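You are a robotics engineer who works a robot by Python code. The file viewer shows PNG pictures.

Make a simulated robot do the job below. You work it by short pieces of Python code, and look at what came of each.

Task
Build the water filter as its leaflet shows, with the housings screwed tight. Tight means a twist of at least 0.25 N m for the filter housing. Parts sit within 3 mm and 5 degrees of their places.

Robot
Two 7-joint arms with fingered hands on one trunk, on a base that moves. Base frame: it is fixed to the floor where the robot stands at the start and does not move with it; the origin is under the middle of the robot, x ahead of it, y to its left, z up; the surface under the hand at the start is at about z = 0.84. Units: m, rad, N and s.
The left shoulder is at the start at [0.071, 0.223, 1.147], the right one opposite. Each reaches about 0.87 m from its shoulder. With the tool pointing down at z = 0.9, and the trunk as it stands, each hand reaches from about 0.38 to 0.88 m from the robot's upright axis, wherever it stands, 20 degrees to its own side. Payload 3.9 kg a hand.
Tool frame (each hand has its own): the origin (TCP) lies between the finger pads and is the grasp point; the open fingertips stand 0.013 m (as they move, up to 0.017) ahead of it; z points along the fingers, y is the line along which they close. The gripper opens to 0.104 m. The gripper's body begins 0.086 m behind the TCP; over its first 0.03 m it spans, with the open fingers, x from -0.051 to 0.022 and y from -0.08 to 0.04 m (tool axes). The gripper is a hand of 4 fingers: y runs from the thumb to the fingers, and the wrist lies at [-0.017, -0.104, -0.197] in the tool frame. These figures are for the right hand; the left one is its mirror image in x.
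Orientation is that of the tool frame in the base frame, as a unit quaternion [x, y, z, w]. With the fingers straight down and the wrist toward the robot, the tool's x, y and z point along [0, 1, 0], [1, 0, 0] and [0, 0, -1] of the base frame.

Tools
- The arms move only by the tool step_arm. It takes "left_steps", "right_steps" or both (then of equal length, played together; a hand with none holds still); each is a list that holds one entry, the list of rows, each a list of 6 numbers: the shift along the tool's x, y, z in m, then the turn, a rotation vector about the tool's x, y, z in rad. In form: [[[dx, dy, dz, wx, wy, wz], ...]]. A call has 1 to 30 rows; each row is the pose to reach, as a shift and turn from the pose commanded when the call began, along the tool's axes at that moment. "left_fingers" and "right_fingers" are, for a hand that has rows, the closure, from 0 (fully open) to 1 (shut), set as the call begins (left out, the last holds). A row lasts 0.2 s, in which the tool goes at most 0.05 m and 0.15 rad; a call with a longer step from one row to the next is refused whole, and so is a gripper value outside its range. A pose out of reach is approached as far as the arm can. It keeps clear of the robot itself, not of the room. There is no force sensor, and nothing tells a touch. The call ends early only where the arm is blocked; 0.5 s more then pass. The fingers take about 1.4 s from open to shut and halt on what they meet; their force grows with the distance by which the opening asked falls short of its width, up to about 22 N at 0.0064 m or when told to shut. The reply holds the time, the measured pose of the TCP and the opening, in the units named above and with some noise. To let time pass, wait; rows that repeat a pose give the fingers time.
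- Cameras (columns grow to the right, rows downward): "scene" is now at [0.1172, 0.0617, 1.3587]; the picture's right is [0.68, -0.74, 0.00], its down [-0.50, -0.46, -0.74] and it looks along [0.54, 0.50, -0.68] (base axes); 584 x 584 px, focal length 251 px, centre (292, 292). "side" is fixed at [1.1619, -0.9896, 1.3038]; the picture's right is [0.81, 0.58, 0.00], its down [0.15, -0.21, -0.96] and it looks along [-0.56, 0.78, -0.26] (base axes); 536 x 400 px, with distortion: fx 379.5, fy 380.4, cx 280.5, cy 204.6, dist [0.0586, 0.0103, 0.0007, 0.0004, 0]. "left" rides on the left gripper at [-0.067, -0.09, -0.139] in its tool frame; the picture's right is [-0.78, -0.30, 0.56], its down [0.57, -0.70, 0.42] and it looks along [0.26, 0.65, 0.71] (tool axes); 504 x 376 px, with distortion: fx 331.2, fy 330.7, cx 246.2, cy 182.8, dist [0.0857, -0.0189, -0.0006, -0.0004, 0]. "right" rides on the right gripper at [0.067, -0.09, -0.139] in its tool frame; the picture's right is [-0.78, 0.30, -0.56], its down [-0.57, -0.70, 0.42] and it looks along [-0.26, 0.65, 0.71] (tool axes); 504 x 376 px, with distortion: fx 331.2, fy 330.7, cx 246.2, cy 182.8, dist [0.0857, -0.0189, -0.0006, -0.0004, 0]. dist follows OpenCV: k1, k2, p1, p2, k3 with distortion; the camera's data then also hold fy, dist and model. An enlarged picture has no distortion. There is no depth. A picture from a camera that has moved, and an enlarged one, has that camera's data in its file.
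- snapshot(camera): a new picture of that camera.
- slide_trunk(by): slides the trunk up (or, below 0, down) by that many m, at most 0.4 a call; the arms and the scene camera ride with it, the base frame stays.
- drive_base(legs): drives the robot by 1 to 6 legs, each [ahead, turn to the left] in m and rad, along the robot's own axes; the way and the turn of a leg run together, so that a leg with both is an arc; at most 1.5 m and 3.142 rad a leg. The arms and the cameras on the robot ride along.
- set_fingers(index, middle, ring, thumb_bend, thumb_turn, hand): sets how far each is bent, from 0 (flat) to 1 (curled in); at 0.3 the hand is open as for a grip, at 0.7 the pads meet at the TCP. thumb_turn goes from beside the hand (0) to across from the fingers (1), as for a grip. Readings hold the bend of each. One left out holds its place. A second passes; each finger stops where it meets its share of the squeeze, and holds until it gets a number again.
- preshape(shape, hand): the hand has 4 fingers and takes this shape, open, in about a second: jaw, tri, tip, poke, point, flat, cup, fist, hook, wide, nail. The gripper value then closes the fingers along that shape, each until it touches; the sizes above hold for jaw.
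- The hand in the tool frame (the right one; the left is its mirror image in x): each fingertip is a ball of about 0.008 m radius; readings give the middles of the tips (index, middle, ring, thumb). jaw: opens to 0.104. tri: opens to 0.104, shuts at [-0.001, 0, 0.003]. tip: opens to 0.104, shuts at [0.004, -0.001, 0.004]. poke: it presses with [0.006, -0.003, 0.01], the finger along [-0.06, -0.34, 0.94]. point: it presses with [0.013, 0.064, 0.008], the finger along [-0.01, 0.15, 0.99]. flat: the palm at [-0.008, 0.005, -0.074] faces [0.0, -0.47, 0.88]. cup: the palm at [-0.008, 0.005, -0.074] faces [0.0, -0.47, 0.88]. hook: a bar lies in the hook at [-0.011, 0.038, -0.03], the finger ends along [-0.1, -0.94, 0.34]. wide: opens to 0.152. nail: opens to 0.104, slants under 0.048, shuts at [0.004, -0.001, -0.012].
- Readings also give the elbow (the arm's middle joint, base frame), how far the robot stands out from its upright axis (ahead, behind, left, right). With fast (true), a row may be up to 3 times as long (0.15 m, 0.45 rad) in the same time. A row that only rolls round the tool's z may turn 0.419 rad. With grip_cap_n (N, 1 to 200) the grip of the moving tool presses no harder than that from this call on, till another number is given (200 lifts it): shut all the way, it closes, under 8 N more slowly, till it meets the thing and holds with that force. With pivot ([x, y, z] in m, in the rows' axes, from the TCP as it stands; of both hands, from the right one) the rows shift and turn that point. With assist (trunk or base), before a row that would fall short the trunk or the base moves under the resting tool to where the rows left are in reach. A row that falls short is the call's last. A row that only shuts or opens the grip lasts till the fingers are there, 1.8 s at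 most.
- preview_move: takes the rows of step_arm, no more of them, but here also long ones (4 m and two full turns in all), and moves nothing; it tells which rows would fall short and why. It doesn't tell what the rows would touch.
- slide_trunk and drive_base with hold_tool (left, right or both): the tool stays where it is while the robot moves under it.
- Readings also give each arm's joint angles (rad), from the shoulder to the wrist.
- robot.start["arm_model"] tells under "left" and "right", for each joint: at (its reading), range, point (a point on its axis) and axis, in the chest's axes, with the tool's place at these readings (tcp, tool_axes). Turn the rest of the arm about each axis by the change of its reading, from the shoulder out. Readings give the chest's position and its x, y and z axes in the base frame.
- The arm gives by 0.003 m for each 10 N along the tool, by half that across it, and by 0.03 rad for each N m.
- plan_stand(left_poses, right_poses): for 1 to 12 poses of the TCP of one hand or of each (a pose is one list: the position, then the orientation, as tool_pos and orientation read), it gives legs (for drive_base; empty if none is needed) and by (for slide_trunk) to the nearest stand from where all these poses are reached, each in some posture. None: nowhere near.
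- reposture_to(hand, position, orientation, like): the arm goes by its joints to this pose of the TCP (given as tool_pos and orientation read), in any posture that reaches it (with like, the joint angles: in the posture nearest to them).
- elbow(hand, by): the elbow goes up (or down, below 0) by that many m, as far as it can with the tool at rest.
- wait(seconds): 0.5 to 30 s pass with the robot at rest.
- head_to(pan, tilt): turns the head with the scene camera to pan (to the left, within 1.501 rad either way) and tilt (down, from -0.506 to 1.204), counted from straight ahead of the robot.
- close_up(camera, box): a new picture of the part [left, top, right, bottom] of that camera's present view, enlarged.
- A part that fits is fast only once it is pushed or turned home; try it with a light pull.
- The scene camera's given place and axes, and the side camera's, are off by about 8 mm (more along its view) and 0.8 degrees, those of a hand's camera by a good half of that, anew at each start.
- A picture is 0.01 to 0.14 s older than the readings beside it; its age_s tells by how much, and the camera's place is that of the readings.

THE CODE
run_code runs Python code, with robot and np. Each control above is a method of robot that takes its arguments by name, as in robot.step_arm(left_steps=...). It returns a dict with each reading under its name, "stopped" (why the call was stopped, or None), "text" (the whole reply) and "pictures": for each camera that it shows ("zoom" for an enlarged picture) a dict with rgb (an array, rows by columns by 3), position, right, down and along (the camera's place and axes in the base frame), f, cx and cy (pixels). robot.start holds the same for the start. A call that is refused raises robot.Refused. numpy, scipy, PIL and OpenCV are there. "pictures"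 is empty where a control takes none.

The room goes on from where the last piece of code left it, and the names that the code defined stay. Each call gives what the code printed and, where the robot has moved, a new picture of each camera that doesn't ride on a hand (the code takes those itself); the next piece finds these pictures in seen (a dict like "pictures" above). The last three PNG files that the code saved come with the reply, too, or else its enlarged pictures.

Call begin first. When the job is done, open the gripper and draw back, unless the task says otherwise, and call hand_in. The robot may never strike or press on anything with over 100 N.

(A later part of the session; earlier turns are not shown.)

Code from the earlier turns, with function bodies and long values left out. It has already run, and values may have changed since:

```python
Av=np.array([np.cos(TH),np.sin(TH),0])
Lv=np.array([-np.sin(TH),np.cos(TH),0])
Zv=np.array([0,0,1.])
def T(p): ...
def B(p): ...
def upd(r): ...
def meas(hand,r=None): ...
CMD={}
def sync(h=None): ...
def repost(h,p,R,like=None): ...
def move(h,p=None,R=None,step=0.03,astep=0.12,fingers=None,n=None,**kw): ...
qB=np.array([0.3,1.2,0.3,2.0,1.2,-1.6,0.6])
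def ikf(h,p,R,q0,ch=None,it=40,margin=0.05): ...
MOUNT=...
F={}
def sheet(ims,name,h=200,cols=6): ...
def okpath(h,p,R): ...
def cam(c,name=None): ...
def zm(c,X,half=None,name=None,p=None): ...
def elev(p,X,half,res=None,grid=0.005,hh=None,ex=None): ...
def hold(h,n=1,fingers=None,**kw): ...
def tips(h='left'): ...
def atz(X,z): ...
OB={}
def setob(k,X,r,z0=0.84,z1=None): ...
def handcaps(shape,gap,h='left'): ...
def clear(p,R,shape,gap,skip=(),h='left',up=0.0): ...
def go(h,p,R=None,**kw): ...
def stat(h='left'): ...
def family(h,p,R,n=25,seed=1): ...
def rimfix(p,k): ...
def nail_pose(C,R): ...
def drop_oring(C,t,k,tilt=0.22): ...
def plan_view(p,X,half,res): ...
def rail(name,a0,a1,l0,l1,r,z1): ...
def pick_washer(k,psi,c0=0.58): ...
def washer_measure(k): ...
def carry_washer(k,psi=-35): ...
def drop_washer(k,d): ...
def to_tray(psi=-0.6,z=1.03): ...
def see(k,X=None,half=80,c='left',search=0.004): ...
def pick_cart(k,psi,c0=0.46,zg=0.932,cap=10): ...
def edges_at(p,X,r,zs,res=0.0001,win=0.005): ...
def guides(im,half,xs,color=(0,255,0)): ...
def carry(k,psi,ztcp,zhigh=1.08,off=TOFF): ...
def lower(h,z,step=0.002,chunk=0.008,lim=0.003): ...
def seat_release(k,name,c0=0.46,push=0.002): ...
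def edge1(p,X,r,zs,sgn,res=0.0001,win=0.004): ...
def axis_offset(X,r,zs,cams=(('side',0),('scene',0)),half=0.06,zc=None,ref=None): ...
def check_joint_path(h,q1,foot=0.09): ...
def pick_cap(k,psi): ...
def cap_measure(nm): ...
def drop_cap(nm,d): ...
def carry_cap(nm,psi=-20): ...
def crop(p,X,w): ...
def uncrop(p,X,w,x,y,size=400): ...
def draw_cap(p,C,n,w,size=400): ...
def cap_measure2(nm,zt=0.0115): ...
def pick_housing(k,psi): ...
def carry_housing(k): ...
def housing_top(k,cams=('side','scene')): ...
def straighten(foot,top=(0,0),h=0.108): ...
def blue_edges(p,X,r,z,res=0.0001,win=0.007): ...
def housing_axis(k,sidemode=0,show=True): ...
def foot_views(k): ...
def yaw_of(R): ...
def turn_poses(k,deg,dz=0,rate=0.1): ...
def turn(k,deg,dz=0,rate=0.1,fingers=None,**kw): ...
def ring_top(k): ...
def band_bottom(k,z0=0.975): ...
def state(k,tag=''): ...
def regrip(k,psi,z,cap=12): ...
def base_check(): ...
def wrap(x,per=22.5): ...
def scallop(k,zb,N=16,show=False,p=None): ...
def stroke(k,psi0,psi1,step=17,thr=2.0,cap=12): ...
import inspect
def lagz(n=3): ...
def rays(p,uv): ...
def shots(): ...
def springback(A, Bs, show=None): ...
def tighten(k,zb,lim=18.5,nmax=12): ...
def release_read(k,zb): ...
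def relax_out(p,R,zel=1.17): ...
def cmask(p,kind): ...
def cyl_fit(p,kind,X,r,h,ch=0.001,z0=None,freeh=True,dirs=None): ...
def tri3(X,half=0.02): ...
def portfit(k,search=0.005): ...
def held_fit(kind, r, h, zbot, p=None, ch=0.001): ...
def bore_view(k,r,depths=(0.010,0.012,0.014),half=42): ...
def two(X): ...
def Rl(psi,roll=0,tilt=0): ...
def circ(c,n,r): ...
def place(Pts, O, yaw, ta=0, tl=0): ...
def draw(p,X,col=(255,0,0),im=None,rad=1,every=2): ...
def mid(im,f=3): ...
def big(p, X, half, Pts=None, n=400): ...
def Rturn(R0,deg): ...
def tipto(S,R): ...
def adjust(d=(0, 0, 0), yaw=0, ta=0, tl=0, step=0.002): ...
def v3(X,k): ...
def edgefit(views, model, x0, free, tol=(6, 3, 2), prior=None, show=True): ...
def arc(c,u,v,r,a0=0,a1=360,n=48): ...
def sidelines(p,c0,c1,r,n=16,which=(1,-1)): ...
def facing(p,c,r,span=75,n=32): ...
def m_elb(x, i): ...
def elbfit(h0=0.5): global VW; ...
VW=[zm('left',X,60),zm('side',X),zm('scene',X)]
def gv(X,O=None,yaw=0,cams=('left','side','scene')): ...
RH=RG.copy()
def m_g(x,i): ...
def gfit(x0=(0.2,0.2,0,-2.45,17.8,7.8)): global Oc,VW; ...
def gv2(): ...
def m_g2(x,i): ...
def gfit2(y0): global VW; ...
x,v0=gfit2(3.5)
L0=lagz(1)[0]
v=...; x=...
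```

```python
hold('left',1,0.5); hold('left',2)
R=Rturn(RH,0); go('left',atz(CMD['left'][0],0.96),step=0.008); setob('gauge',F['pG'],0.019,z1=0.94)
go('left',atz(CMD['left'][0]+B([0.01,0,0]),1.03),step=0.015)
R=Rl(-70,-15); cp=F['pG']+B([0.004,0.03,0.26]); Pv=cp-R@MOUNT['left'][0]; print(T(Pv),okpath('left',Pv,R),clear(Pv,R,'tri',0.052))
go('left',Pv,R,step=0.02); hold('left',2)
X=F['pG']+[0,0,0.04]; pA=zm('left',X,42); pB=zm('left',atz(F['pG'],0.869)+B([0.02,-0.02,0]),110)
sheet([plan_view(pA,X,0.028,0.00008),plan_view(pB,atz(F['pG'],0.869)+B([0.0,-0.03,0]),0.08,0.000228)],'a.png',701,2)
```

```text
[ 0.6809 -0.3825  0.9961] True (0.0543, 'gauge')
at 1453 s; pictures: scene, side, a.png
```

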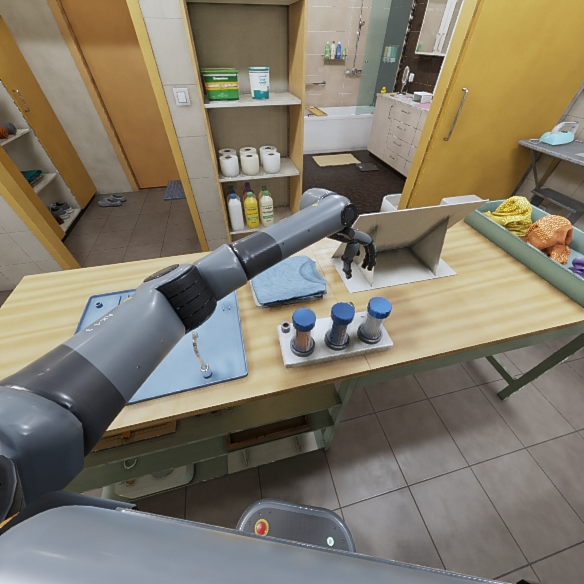

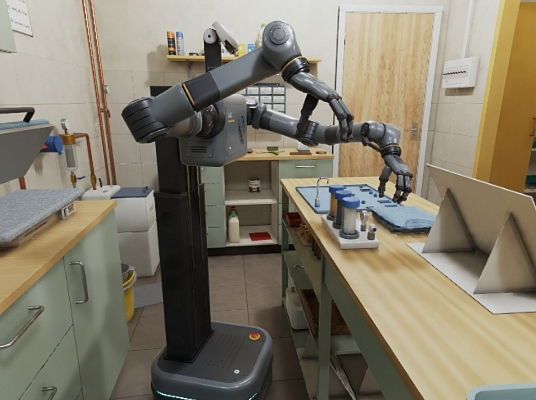

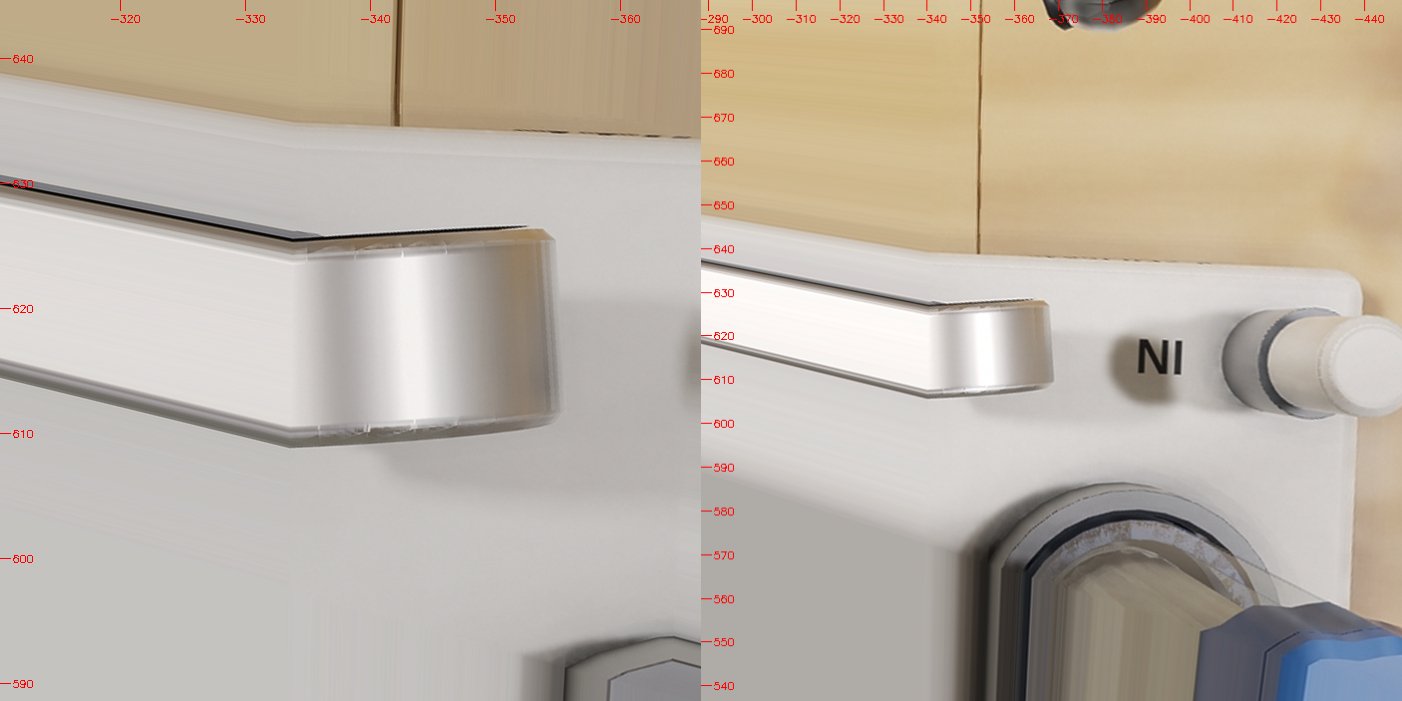

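```python
TF=np.array([0.0008,-0.0003,0.0035])
for tilt in (0,5,10):
  for dl in (0,0.003):
    R_=Rl(3.3,0,tilt); C=F['pG']+B([0,dl,0.030]); P_=C-R_@TF
    print(tilt,dl,[clear(P_,R_,'tri',g,('pG','gauge'),up=0.2) for g in (0.012,0.028)],[clear(P_,Rturn(R_,-6),'tri',g,('pG','gauge'),up=0.2) for g in (0.012,0.028)],okpath('left',P_,R_))
```

```text
0 0 [(0.0093, 'H1'), (0.0083, 'H1')] [(0.012, 'H1'), (0.0112, 'H1')] True
0 0.003 [(0.0117, 'H1'), (0.0107, 'H1')] [(0.0121, 'H2'), (0.0113, 'H2')] True
5 0 [(0.014, 'H1'), (0.0126, 'H1')] [(0.016, 'H1'), (0.015, 'H1')] True
5 0.003 [(0.0162, 'H1'), (0.015, 'H1')] [(0.0158, 'H2'), (0.0141, 'H2')] True
10 0 [(0.0182, 'H1'), (0.016, 'H1')] [(0.0202, 'H1'), (0.0184, 'H1')] True
10 0.003 [(0.0205, 'H1'), (0.0183, 'H1')] [(0.0188, 'H2'), (0.0168, 'H2')] True
at 1453 s; pictures: scene, side
```

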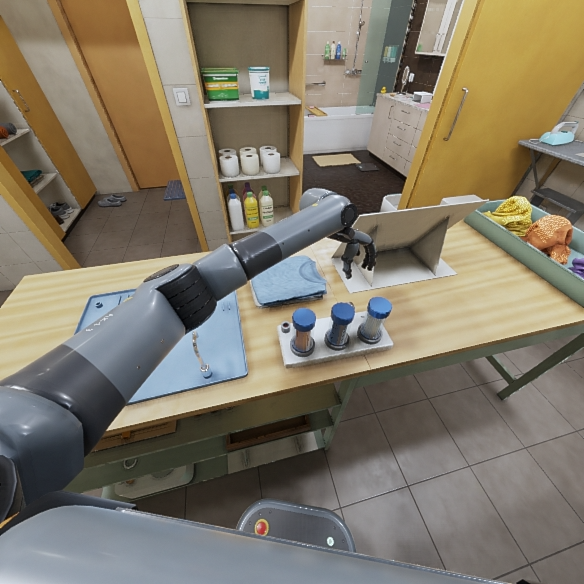

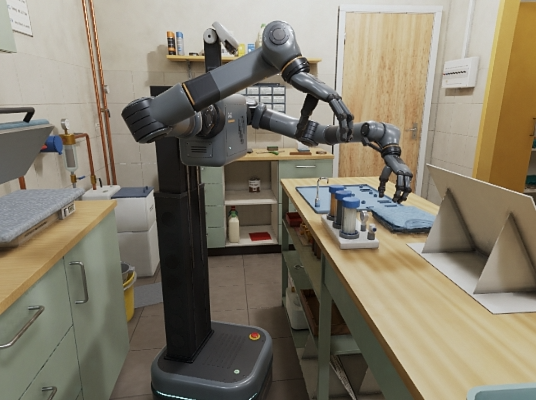

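```python
R=Rl(3.3,0,3); Cg=F['pG']+B([0.0008,0.0012,0.0295]); Pf=Cg-R@TF
go('left',B([0.66,-0.34,1.05]),step=0.02); hold('left',1,0.72)
go('left',atz(Pf+B([0.012,0,0]),1.05),R,step=0.02); stat()
go('left',atz(Pf+B([0.004,0,0]),0.975),R,step=0.015); go('left',atz(Pf,0.955),R,step=0.008); hold('left',2); stat()
X=F['pG']+[0,0,0.04]; sheet([cam('left')['rgb'],elev(zm('side',X),X,0.05,grid=0.005),zm('scene',X,60)['rgb']],'a.png',400,3)
```

```text
tcp [ 0.6286 -0.3397  1.0491] cmd [ 0.63  -0.338  1.05 ] gap 0.0292 tips [[-9.3, 22.1, 4.4], [11.0, 22.0, 4.0], [30.5, -7.2, -53.2], [-0.2, -23.2, 3.8]] elbow [0.5069 0.0153 1.1775] q [ 1.285  0.286 -1.082  1.463  0.675 -1.803  1.67 ]
tcp [ 0.6162 -0.3388  0.9546] cmd [ 0.618 -0.338  0.955] gap 0.0292 tips [[-9.3, 22.1, 4.4], [11.0, 22.0, 4.0], [30.5, -7.2, -53.2], [-0.2, -23.2, 3.8]] elbow [0.4933 0.0219 1.1348] q [ 1.154  0.253 -1.206  1.426  0.571 -1.674  1.742]
at 1462 s; pictures: scene, side, a.png
```

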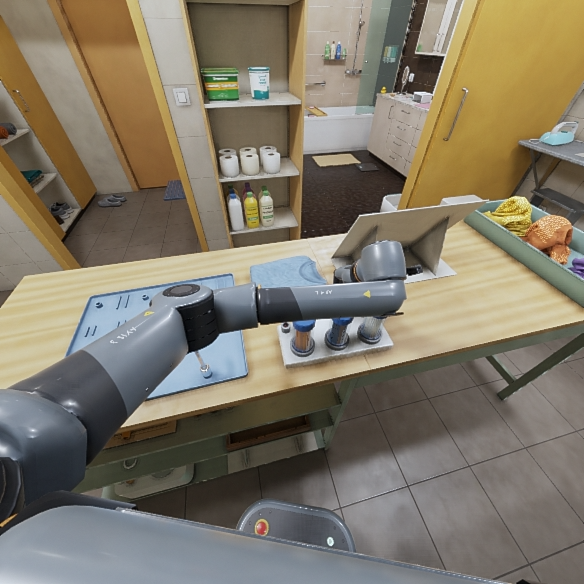

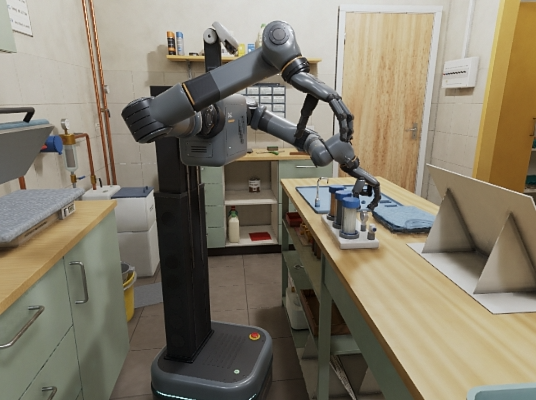

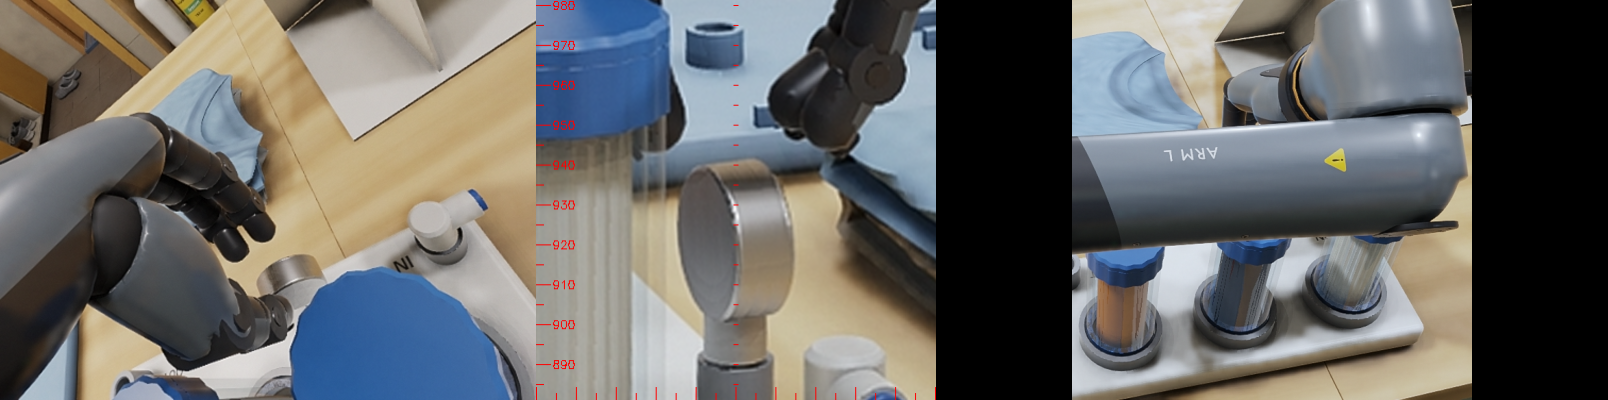

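```python
lower('left',Pf[2],step=0.005,chunk=0.012); hold('left',1)
def m_g3(x,i):
    O=F['pG']+B([x[2]*0.93,-x[2]*0.36,x[1]+0.6])/1000; P_=lambda A:place(A,O,x[0],x[3]*0.93,-x[3]*0.36)
    return [P_(arc([-7.85,0,28.8],[0,1,0],[0,0,1],17.9,-85,-35,16)),P_(arc([-7.85,0,28.8],[0,1,0],[0,0,1],17.9,110,265,40)),P_(arc([7.05,0,28.8],[0,1,0],[0,0,1],18.8,205,255,20))]+sidelines(VW[0],P_(np.array([[0,0,2.]]))[0],P_(np.array([[0,0,8.]]))[0],0.0079,8)
def gside(y0=3.3,z0=0.6):
    global VW
    X=F['pG']+[0,0,0.022+z0/1000]; VW=[zm('side',X)]
    x=edgefit(VW,m_g3,[y0,z0,-0.2,0],range(4),tol=(6,3,2),prior=lambda y:np.r_[y[3]/1.0]); return x,big(VW[0],X,0.036,np.vstack(m_g3(x,0)),500)
x,v0=gside(); hold('left',1,1.0,grip_cap_n=18); hold('left',2); stat(); x,v1=gside(); print(lagz(1)[0])
S_t=R.T@(F['pG']+B([0.0008,0.0007,-0.0105])-CMD['left'][0])
sheet([v0,v1,cam('left')['rgb']],'a.png',400,3)
```

```text
z 0.943 lag -1.2 tipz [  4.4   4.  -53.2   3.8]
  z 0.931 lag -0.8 tipz [  4.4   4.  -53.2   3.8]
  z 0.9242 lag -1.2 tipz [  4.4   4.  -53.2   3.8]
fit [ 3.12  0.52 -0.28  0.19] inl 0.58 n 86
tcp [ 0.617  -0.3377  0.9229] cmd [ 0.618  -0.338   0.9242] gap 0.012 tips [[-7.8, 13.5, 3.1], [11.1, 12.3, 3.8], [29.5, -6.9, -61.2], [-0.1, -14.2, 2.5]] elbow [0.4884 0.0236 1.1248] q [ 1.117  0.236 -1.241  1.384  0.538 -1.621  1.756]
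fit [ 3.13  0.79 -0.45  1.11] inl 0.55 n 87
[-1.7  0.7 -4.1]
at 1467 s; pictures: scene, side, a.png
```

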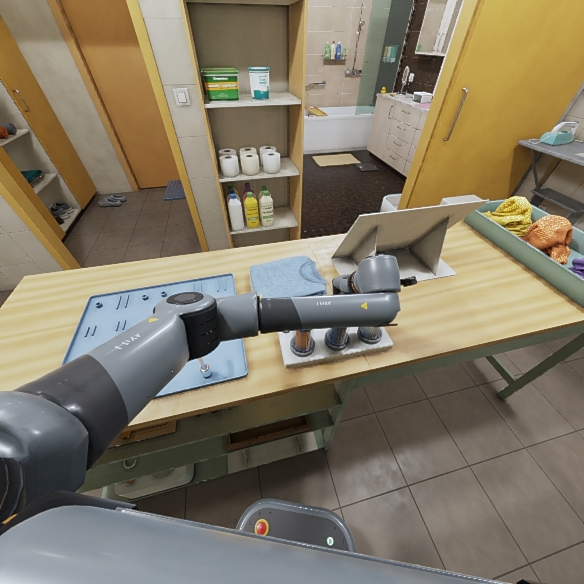

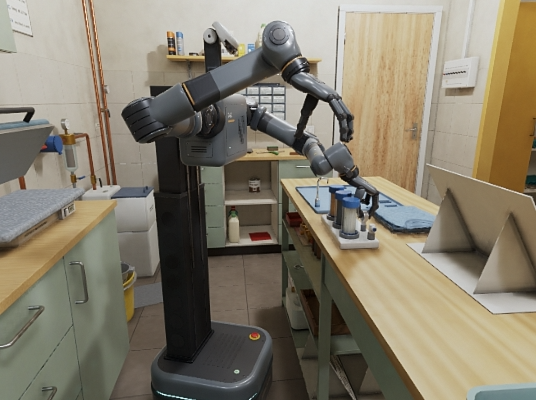

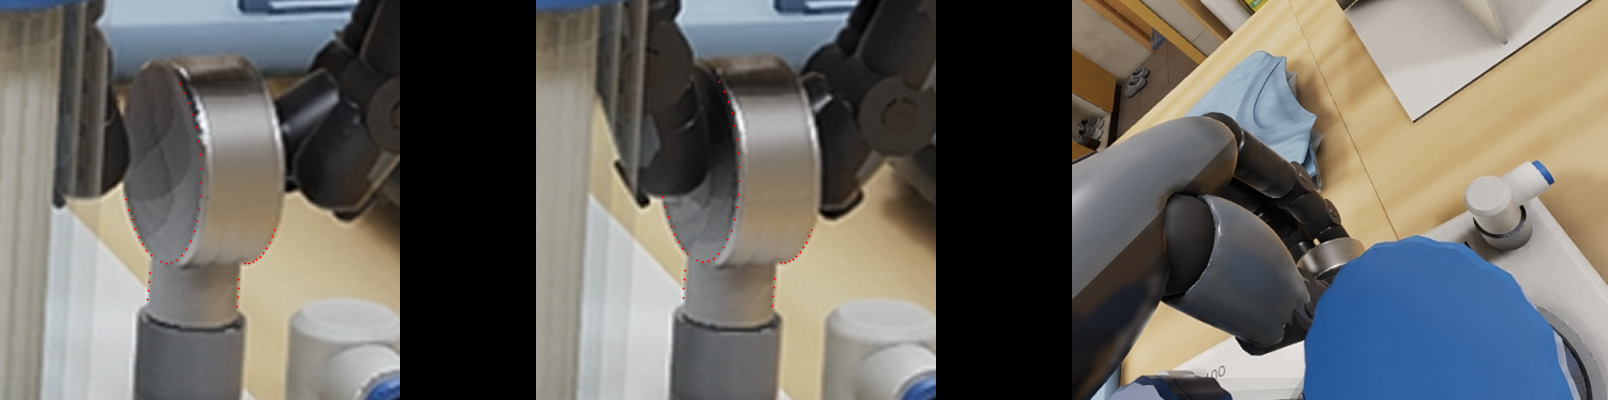

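```python
tot=0
for i in range(3):
    adjust((0,0,0),yaw=-3); tot-=3; hold('left',1); x,v=gside(x[0]-0.8); L=lagz(1)[0]; print(tot,L,(tips()[[0,1,3]]*1000).round(1).tolist(),(T(meas('left')[0]-CMD['left'][0])*1000).round(1))
    if x[0]<-1.2 or L[2]>9: break
sheet([v1,v],'a.png',500,2)
```

```text
fit [ 3.01  0.7  -0.48  1.21] inl 0.47 n 87
-3 [-2.2 -1.1 -1.1] [[-7.8, 13.5, 3.1], [11.4, 12.5, 3.9], [-0.1, -14.2, 2.5]] [-0.9  0.5 -1.4]
fit [ 3.18  0.67 -0.48  1.06] inl 0.53 n 87
-6 [-0.1 -4.   3.6] [[-7.7, 13.1, 3.3], [11.4, 12.5, 3.9], [0.7, -14.2, 2.0]] [-0.4  0.8 -0.7]
fit [-2.96  0.95 -0.4   1.8 ] inl 0.61 n 85
-9 [ 0.2 -3.2  0.5] [[-7.7, 13.1, 3.3], [11.5, 12.8, 4.4], [0.5, -13.3, 2.6]] [-1.4 -1.1 -0.3]
at 1472 s; pictures: scene, side, a.png
```

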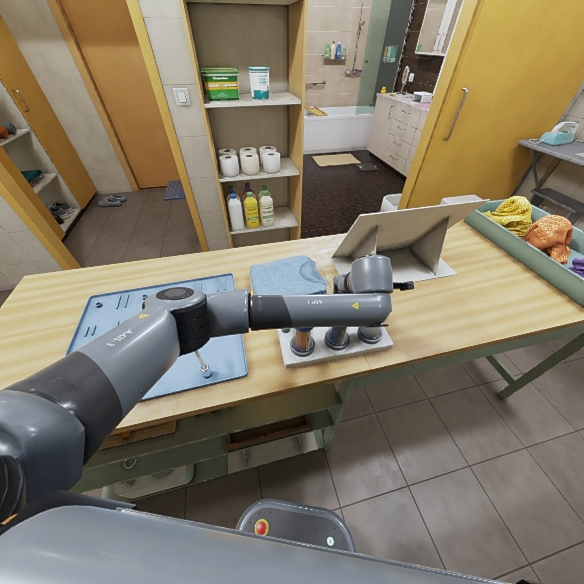

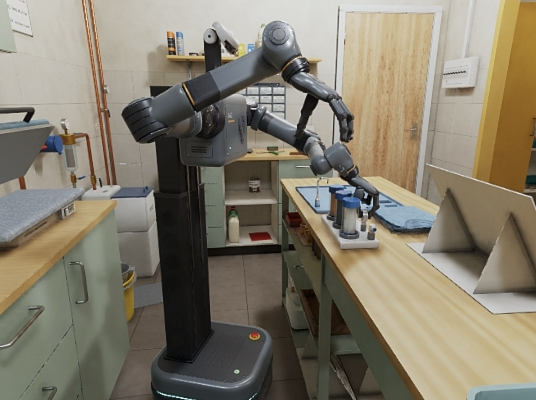

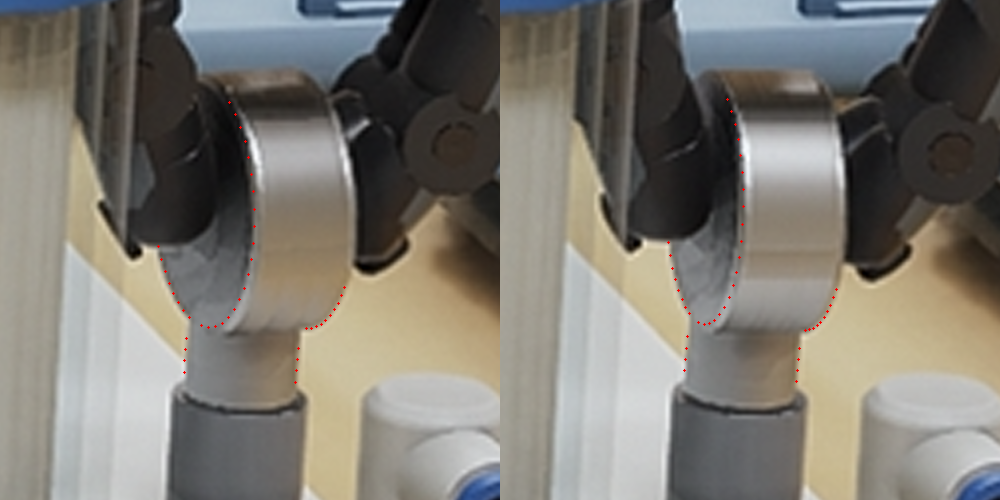

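```python
z0=CMD['left'][0][2]
move('left',atz(CMD['left'][0],z0-0.003),step=0.001); hold('left',2); stat(); x,v0=gside(-2.9)
move('left',atz(CMD['left'][0],z0),step=0.001); hold('left',1); adjust((0,0,0),yaw=1.5); x,v1=gside(-2.9)
move('left',atz(CMD['left'][0],z0+0.002),step=0.0007); hold('left',2); stat(); x,v2=gside(-2.9)
move('left',atz(CMD['left'][0],z0),step=0.001); hold('left',1)
sheet([v0,v1,v2],'a.png',500,3)
```

```text
tcp [ 0.6159 -0.3393  0.9239] cmd [ 0.6179 -0.3381  0.9212] gap 0.0125 tips [[-7.3, 12.4, 2.7], [11.5, 12.8, 4.4], [30.6, -4.3, -64.7], [0.7, -14.0, 1.1]] elbow [0.496  0.0364 1.1293] q [ 1.124  0.293 -1.272  1.443  0.55  -1.531  1.655]
fit [-2.85  0.72 -0.17  0.28] inl 0.61 n 82
fit [-2.77  0.74 -0.24  0.55] inl 0.54 n 83
tcp [ 0.6166 -0.3391  0.9236] cmd [ 0.618  -0.3381  0.9262] gap 0.012 tips [[-7.6, 13.6, 2.7], [11.5, 12.8, 4.4], [30.6, -4.3, -64.7], [0.7, -14.0, 1.1]] elbow [0.4954 0.0364 1.1281] q [ 1.124  0.288 -1.265  1.44   0.553 -1.55   1.667]
fit [-2.84  0.76 -0.28  0.6 ] inl 0.59 n 83
at 1477 s; pictures: scene, side, a.png
```

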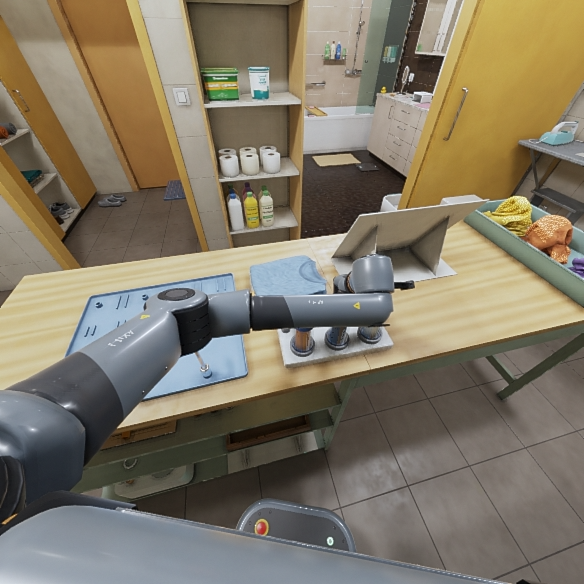

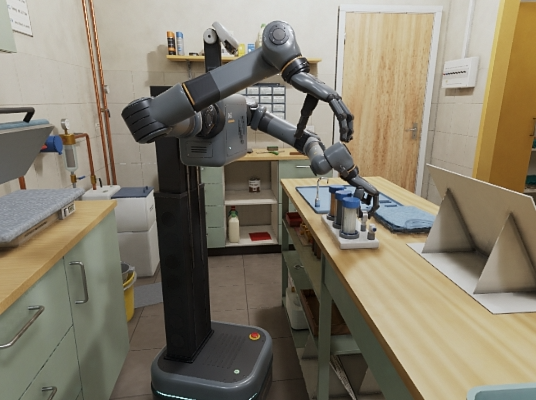

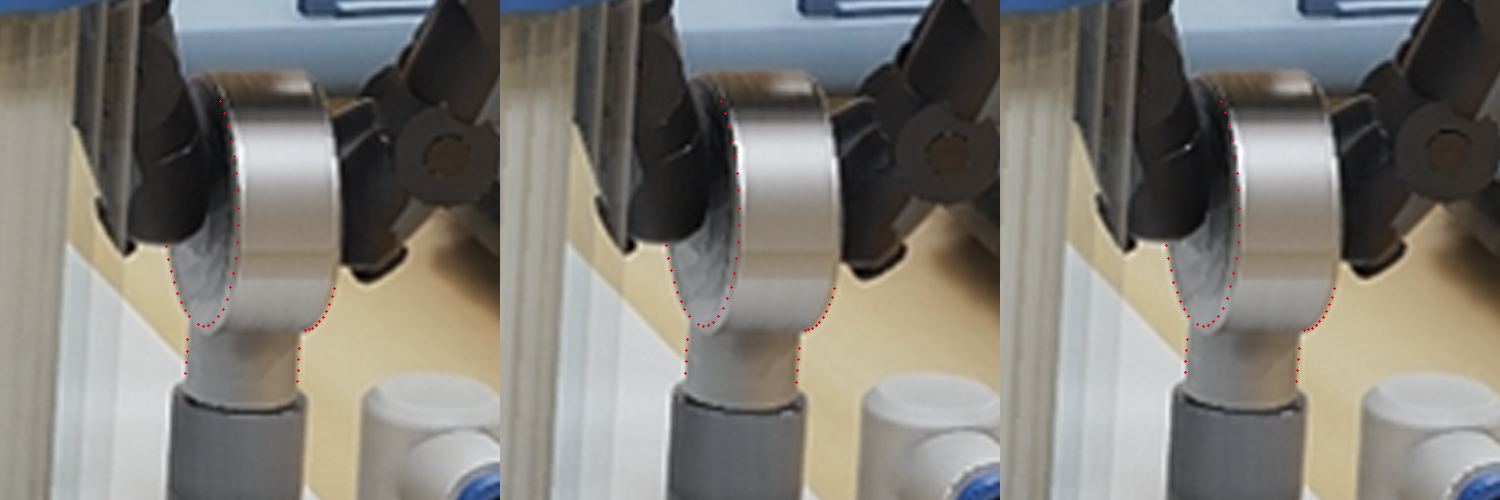

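```python
hold('left',1,0.72,grip_cap_n=8); hold('left',2); x,v0=gside(-2.8)
go('left',atz(CMD['left'][0],0.96),step=0.008); go('left',atz(CMD['left'][0]+B([0.01,0,0]),1.05),step=0.015)
go('left',B([0.68,-0.12,1.07]),Rl(-50),step=0.025); stat(); base_check()
Xt=atz(F['tap'],0.915)+B([0.02,0,0]); ps=zm('side',Xt,50); pc=zm('scene',Xt,60)
sheet([elev(ps,Xt,0.075,grid=0.005,res=0.0002,ex=Av),pc['rgb']],'a.png',751,2)
```

```text
fit [-2.92  0.84 -0.43  1.24] inl 0.49 n 81
tcp [ 0.6775 -0.1211  1.0698] cmd [ 0.68 -0.12  1.07] gap 0.0276 tips [[-8.5, 22.0, 3.7], [11.6, 21.6, 4.5], [29.4, -7.4, -54.0], [-0.6, -22.4, 2.8]] elbow [0.4897 0.2887 1.1972] q [ 0.855  1.183 -0.747  2.119  1.107 -1.176  0.6  ]
base [('pOUT', [-0.0, -0.9], np.float64(0.76)), ('s3', [-0.4, -0.7], np.float64(0.76)), ('s1', [-0.1, -0.5], np.float64(0.75))]
at 1485 s; pictures: scene, side, a.png
```

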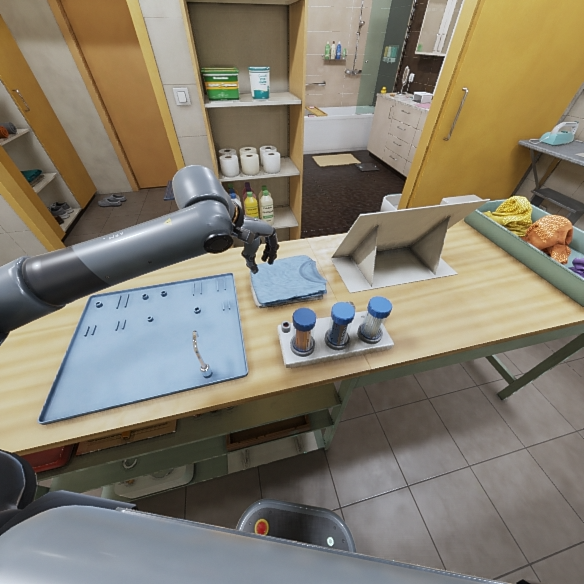

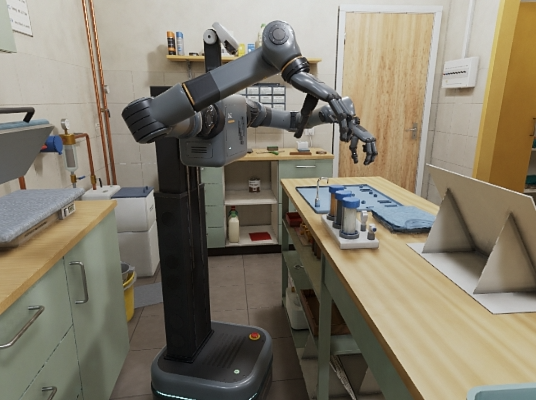

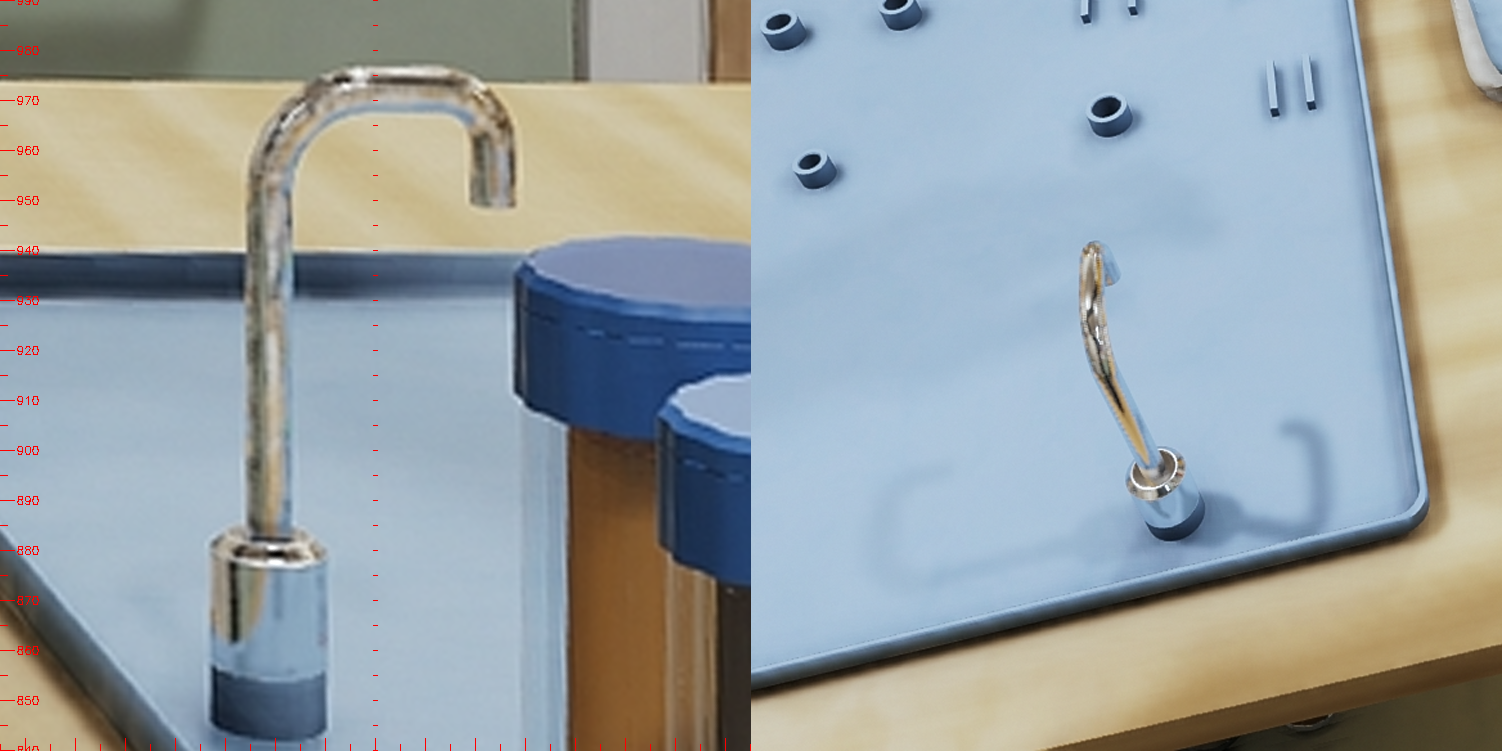

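```python
t_=np.radians(np.linspace(0,90,8))
PIPE=np.vstack([[[0,0,z] for z in np.linspace(26,95,12)],np.stack([20-20*np.cos(t_),0*t_,95+20*np.sin(t_)],1),[[27,0,115]],np.stack([34.6+10*np.sin(t_),0*t_,105+10*np.cos(t_)],1),[[44.6,0,98],[44.6,0,93]]])
for k_ in [k_ for k_ in OB if k_.startswith('tap')]: OB.pop(k_)
OT=B([0.5545,0.058,0.857]); TB=np.array([0.0012,-0.0003,0.0036])
def pipe_clear(p,R,O,yaw,gap):
    S=handcaps('tri',gap); X=p+S[:,:3]@R.T; Q=place(PIPE,O,yaw); return round(float((np.linalg.norm(X[:,None]-Q[None],axis=2)-S[:,3:4]-0.0045).min()),4)
for psi in (-25,-15,-5,5):
  for roll in (-25,-35,-45):
    R_=Rl(psi,roll,-2); P_=OT+[0,0,0.013]-R_@TB; R2=Rturn(R_,-2.45); P2=F['pOUT']+[0,0,0.013]-R2@TB
    print(psi,roll,'pipe',pipe_clear(P_,R_,OT,0,0.02),'tray',clear(P_,R_,'tri',0.034),'port',clear(P2,R2,'tri',0.034,('pOUT',)),round(ikf('left',P_,R_,qB,it=200)[0],4),round(ikf('left',P2,R2,qB,it=200)[0],4))
```

```text
-25 -25 pipe -0.0024 tray (0.0099, 'rimnear_18') port (0.0209, 'H3') 0.0 0.0
-25 -35 pipe 0.0048 tray (0.01, 'rimnear_18') port (0.0211, 'H3') 0.0 0.0
-25 -45 pipe 0.0069 tray (0.0101, 'rimnear_18') port (0.0213, 'H3') 0.0 0.0
-15 -25 pipe 0.0021 tray (0.0093, 'rimnear_17') port (0.017, 'H3') 0.0 0.0
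-15 -35 pipe 0.0078 tray (0.0095, 'rimnear_17') port (0.0172, 'H3') 0.0 0.0
-15 -45 pipe 0.0069 tray (0.0096, 'rimnear_17') port (0.0174, 'H3') 0.0001 0.0
-5 -25 pipe 0.0074 tray (0.0091, 'rimnear_16') port (0.0134, 'H3') 0.0 0.0001
-5 -35 pipe 0.0078 tray (0.0093, 'rimnear_16') port (0.0138, 'H3') 0.0 0.0
-5 -45 pipe 0.0069 tray (0.0094, 'rimnear_16') port (0.0139, 'H3') 0.0 0.0
5 -25 pipe 0.0082 tray (0.0092, 'rimnear_15') port (0.0083, 'H3') 0.0001 0.0
5 -35 pipe 0.0078 tray (0.0093, 'rimnear_15') port (0.0104, 'H3') 0.0 0.0
5 -45 pipe 0.0069 tray (0.0094, 'rimnear_15') port (0.0111, 'H3') 0.0001 0.0
at 1485 s; pictures: none, as the robot has not moved
```

```python
RT=Rl(-10,-33,-2); PT=OT+[0,0,0.013]-RT@TB; zt=RT[:,2]
print([pipe_clear(PT-zt*d,RT,OT,0,0.036) for d in (0,0.02,0.04,0.08)],[pipe_clear(PT-zt*0.08+[0,0,h],RT,OT,0,0.036) for h in (0.03,0.06,0.1)])
hold('left',1,0.64,grip_cap_n=10)
go('left',B([0.68,0.05,1.07]),Rl(-25,-15),step=0.03); stat()
go('left',atz(PT-zt*0.08,1.06),RT,step=0.025); stat()
go('left',PT-zt*0.08,RT,step=0.02); go('left',PT-zt*0.04,RT,step=0.012); hold('left',2); stat()
TAP=np.vstack([circ([0,0,0],[0,0,1],11.2),circ([0,0,22.3],[0,0,1],11.2),circ([0,0,24.3],[0,0,1],9),PIPE.repeat(2,0)])
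X=OT+[0,0,0.015]; sheet([big(zm(c,X,70 if c=='left' else None),X,0.04,place(TAP,OT,0),500) for c in ('left','side','scene')],'a.png',500,3)
```

```text
[0.0113, 0.0105, 0.0109, 0.0202] [0.016, 0.0298, 0.0628]
Traceback (most recent call last):
  File "code227", line 4, in <module>
    go('left',B([0.68,0.05,1.07]),Rl(-25,-15),step=0.03); stat()
    ~~^^^^^^^^^^^^^^^^^^^^^^^^^^^^^^^^^^^^^^^^^^^^^^^^^^
  File "code40", line 4, in go
    if not okpath(h,p,R): raise RuntimeError('not reachable')
           ~~~~~~^^^^^^^
  File "code28", line 3, in okpath
    t=prev(h,p,R)['text'];
      ~~~~^^^^^^^
  File "code11", line 26, in prev
    return robot.preview_move(**{h+'_steps':[rel(h,ps)]})
           ~~~~~~~~~~~~~~~~~~^^^^^^^^^^^^^^^^^^^^^^^^^^^^
Refused: 1.5568098723759254 is not a number from -1.5 to 1.5
at 1486 s; pictures: scene, side
```

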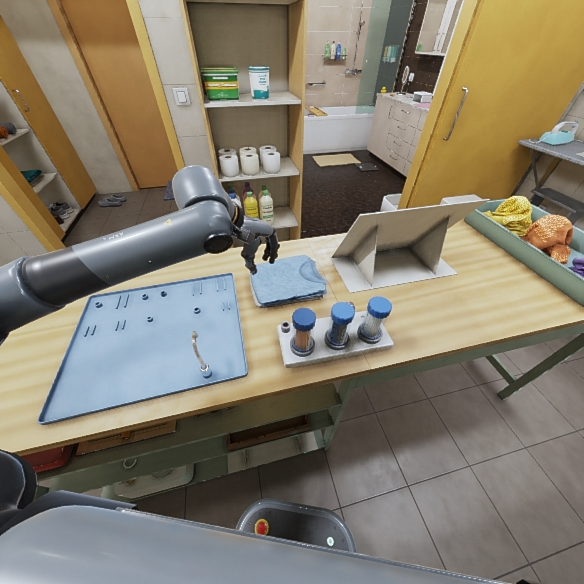

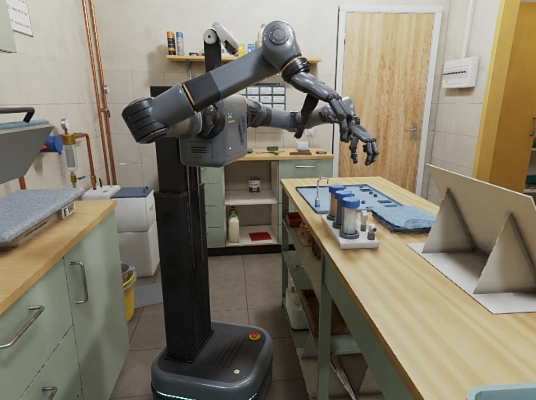

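```python
print(CMD['left'],B([0.68,0.05,1.07]),Rl(-25,-15)); stat()
```

```text
(array([0.5744, 0.3832, 1.07  ]), array([[ 0.1094,  0.994 ,  0.    ],
       [ 0.994 , -0.1094,  0.    ],
       [-0.    , -0.    , -1.    ]])) [ 0.0853  0.0419 -1.2652] [[-0.31    0.9471  0.0831]
 [ 0.9148  0.3209 -0.2451]
 [-0.2588  0.     -0.9659]]
tcp [-0.5705  0.7253 -0.8758] cmd [-0.5694  0.7274 -0.8766] gap 0.0342 tips [[-8.6, 26.7, 5.3], [11.3, 25.5, 4.1], [29.4, -7.4, -54.0], [-0.3, -26.5, 2.6]] elbow [-0.3337  0.4736 -1.192 ] q [ 0.853  1.183 -0.745  2.119  1.107 -1.175  0.599]
at 1486 s; pictures: none, as the robot has not moved
```

```python
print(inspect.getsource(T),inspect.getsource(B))
RTAP=RT.copy()
for cand in (np.stack([Av,Lv,Zv],1),np.stack([Av,Lv,Zv],0)):
    RT=cand
    if np.allclose(T(F['s1']),[0.5528,-0.3832,0.883],atol=2e-4): break
print(T(F['s1']),T(B([0.5,0.1,0.9])),T(OT),T(PT)); stat()
```

```text
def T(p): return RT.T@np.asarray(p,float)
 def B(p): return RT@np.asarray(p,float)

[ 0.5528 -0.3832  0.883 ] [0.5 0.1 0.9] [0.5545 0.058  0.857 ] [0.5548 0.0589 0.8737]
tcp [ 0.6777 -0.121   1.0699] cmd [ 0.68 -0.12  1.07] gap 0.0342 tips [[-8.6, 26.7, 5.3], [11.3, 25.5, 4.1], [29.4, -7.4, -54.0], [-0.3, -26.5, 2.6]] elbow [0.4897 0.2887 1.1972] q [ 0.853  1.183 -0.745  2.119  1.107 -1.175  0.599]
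at 1486 s; pictures: none, as the robot has not moved
```

```python
assert np.allclose(RTAP,Rl(-10,-33,-2))
go('left',B([0.68,0.05,1.07]),Rl(-25,-15),step=0.03); stat()
go('left',atz(PT-zt*0.08,1.06),RTAP,step=0.025); stat()
go('left',PT-zt*0.08,RTAP,step=0.02); go('left',PT-zt*0.04,RTAP,step=0.012); hold('left',2); stat()
TAP=np.vstack([circ([0,0,0],[0,0,1],11.2),circ([0,0,22.3],[0,0,1],11.2),circ([0,0,24.3],[0,0,1],9),PIPE.repeat(2,0)])
X=OT+[0,0,0.015]; sheet([big(zm(c,X,70 if c=='left' else None),X,0.04,place(TAP,OT,0),500) for c in ('left','side','scene')],'a.png',500,3)
```

```text
tcp [0.6786 0.0492 1.0702] cmd [0.68 0.05 1.07] gap 0.0343 tips [[-8.6, 26.7, 5.3], [11.3, 25.5, 4.1], [29.4, -7.4, -54.0], [-0.3, -26.5, 2.6]] elbow [0.3558 0.3752 1.3573] q [ 0.18   2.014 -0.319  2.267  1.593 -0.531  0.792]
preview: left hand would fall short: row 3 (row 3: joint 4, 5 at its end (1 is at the shoulder); short by 0.029 m and 0.087 rad; another posture of the arm reaches the last pose; with assist the robot looks for a place from which the rows are in reach)
left f
Traceback (most recent call last):
  File "code230", line 3, in <module>
    go('left',atz(PT-zt*0.08,1.06),RTAP,step=0.025); stat()
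    ~~^^^^^^^^^^^^^^^^^^^^^^^^^^^^^^^^^^^^^^^^^^^^^
  File "code40", line 4, in go
    if not okpath(h,p,R): raise RuntimeError('not reachable')
                          ^^^^^^^^^^^^^^^^^^^^^^^^^^^^^^^^^^^
RuntimeError: not reachable
at 1488 s; pictures: scene, side
```

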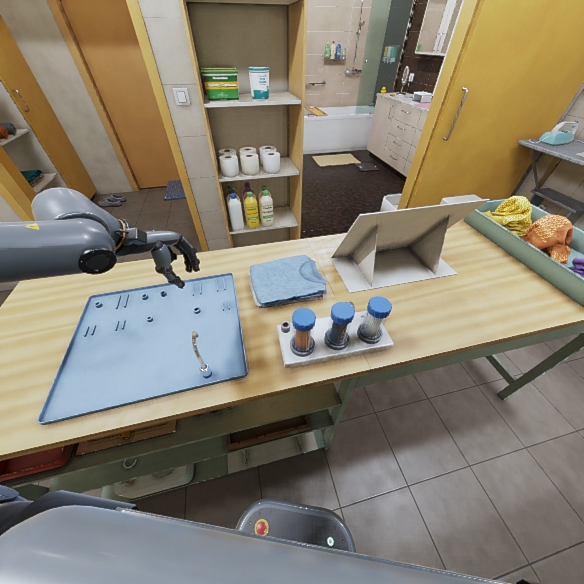

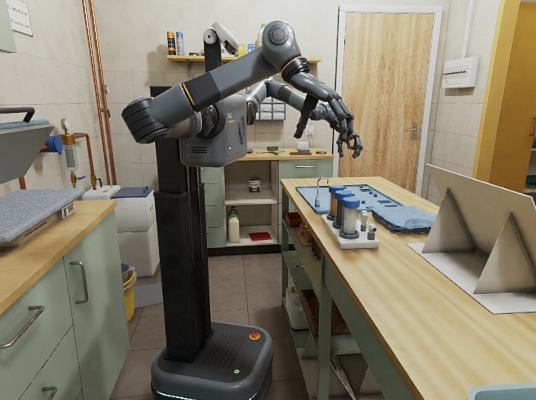

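```python
upd(robot.slide_trunk(by=0.12)); CMD['left']=(CMD['left'][0]+[0,0,0.12],CMD['left'][1]); sync('right'); hold('left',1)
go('left',B([0.70,0.14,1.08]),step=0.03); stat()
p=B([0.66,0.16,1.04]); fam=[(el,q) for el,q in family('left',p,RTAP,40) if 0.5<q[1]<1.7 and abs(q[2])<1.4]
for el,q in fam[::3]: print(el.round(3),q.round(2))
```

```text
tcp [0.6982 0.1381 1.0808] cmd [0.7  0.14 1.08] gap 0.0343 tips [[-8.6, 26.7, 5.3], [11.3, 25.5, 4.1], [29.4, -7.4, -54.0], [-0.3, -26.5, 2.6]] elbow [0.3632 0.3831 1.4418] q [ 0.08   1.911 -0.539  2.084  1.651 -0.323  0.45 ]
[0.229 0.301 1.117] [-0.31  0.5   0.43  2.09  1.08 -1.19  0.23]
[0.227 0.311 1.125] [-0.33  0.54  0.41  2.09  1.11 -1.16  0.25]
[0.226 0.327 1.138] [-0.36  0.61  0.39  2.09  1.14 -1.09  0.28]
[0.227 0.365 1.176] [-0.44  0.79  0.33  2.1   1.23 -0.93  0.35]
[0.235 0.394 1.219] [-0.52  0.97  0.28  2.09  1.31 -0.76  0.41]
[0.252 0.417 1.276] [-0.6   1.19  0.23  2.09  1.4  -0.56  0.47]
[0.262 0.423 1.303] [-0.64  1.3   0.21  2.09  1.45 -0.46  0.5 ]
at 1492 s; pictures: scene, side
```

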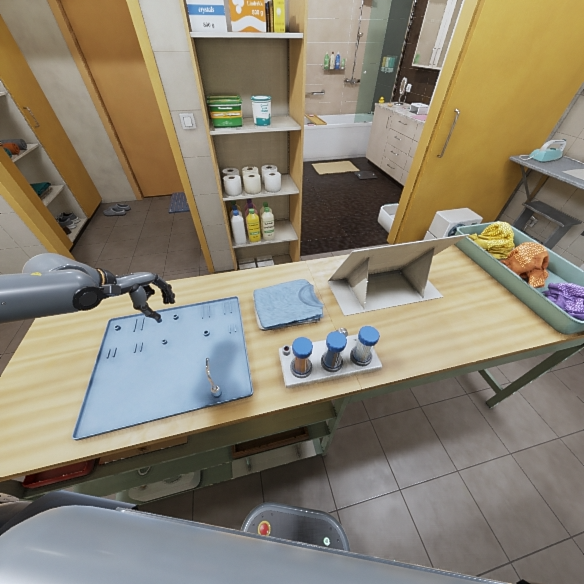

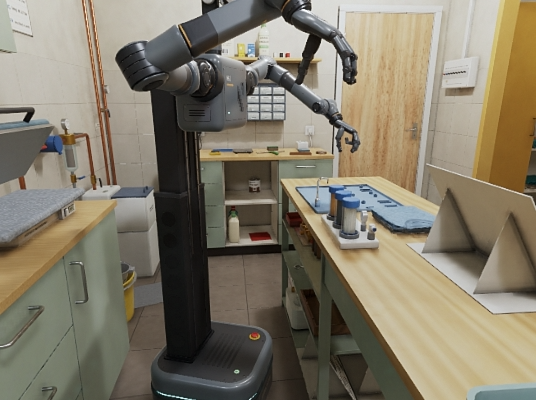

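```python
el,q=min(fam,key=lambda x:abs(x[0][2]-1.15)); check_joint_path('left',q,0.02); repost('left',p,RTAP,q); stat()
go('left',B([0.60,0.15,0.98]),RTAP,step=0.02); go('left',PT-zt*0.09,RTAP,step=0.015); stat()
go('left',PT-zt*0.04,RTAP,step=0.012); hold('left',2); stat()
TAP=np.vstack([circ([0,0,0],[0,0,1],11.2),circ([0,0,22.3],[0,0,1],11.2),circ([0,0,24.3],[0,0,1],9),PIPE.repeat(2,0)])
X=OT+[0,0,0.015]; sheet([big(zm(c,X,70 if c=='left' else None),X,0.04,place(TAP,OT,0),500) for c in ('left','side','scene')],'a.png',500,3)
```

```text
foot min [0.6587 0.0394 1.0232] max [0.6976 0.1492 1.0629] max tilt 33.1
tcp [0.6598 0.1606 1.0388] cmd [0.66 0.16 1.04] gap 0.0343 tips [[-8.6, 26.7, 5.3], [11.3, 25.5, 4.1], [29.4, -7.4, -54.0], [-0.3, -26.5, 2.6]] elbow [0.2262 0.3394 1.1449] q [-0.382  0.654  0.368  2.098  1.157 -1.054  0.302]
tcp [0.5619 0.1077 0.9508] cmd [0.5608 0.1076 0.9491] gap 0.0343 tips [[-8.6, 26.7, 5.3], [11.3, 25.5, 4.1], [29.4, -7.4, -54.0], [-0.3, -26.5, 2.6]] elbow [0.1277 0.2992 1.1374] q [-0.63   0.419  0.145  2.231  0.911 -0.853  0.22 ]
tcp [0.558  0.0819 0.9079] cmd [0.5575 0.0806 0.9072] gap 0.0343 tips [[-8.6, 26.7, 5.3], [11.3, 25.5, 4.1], [29.4, -7.4, -54.0], [-0.3, -26.5, 2.6]] elbow [0.1296 0.2819 1.1244] q [-0.592  0.36   0.042  2.136  0.82  -0.78   0.194]
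at 1499 s; pictures: scene, side, a.png
```

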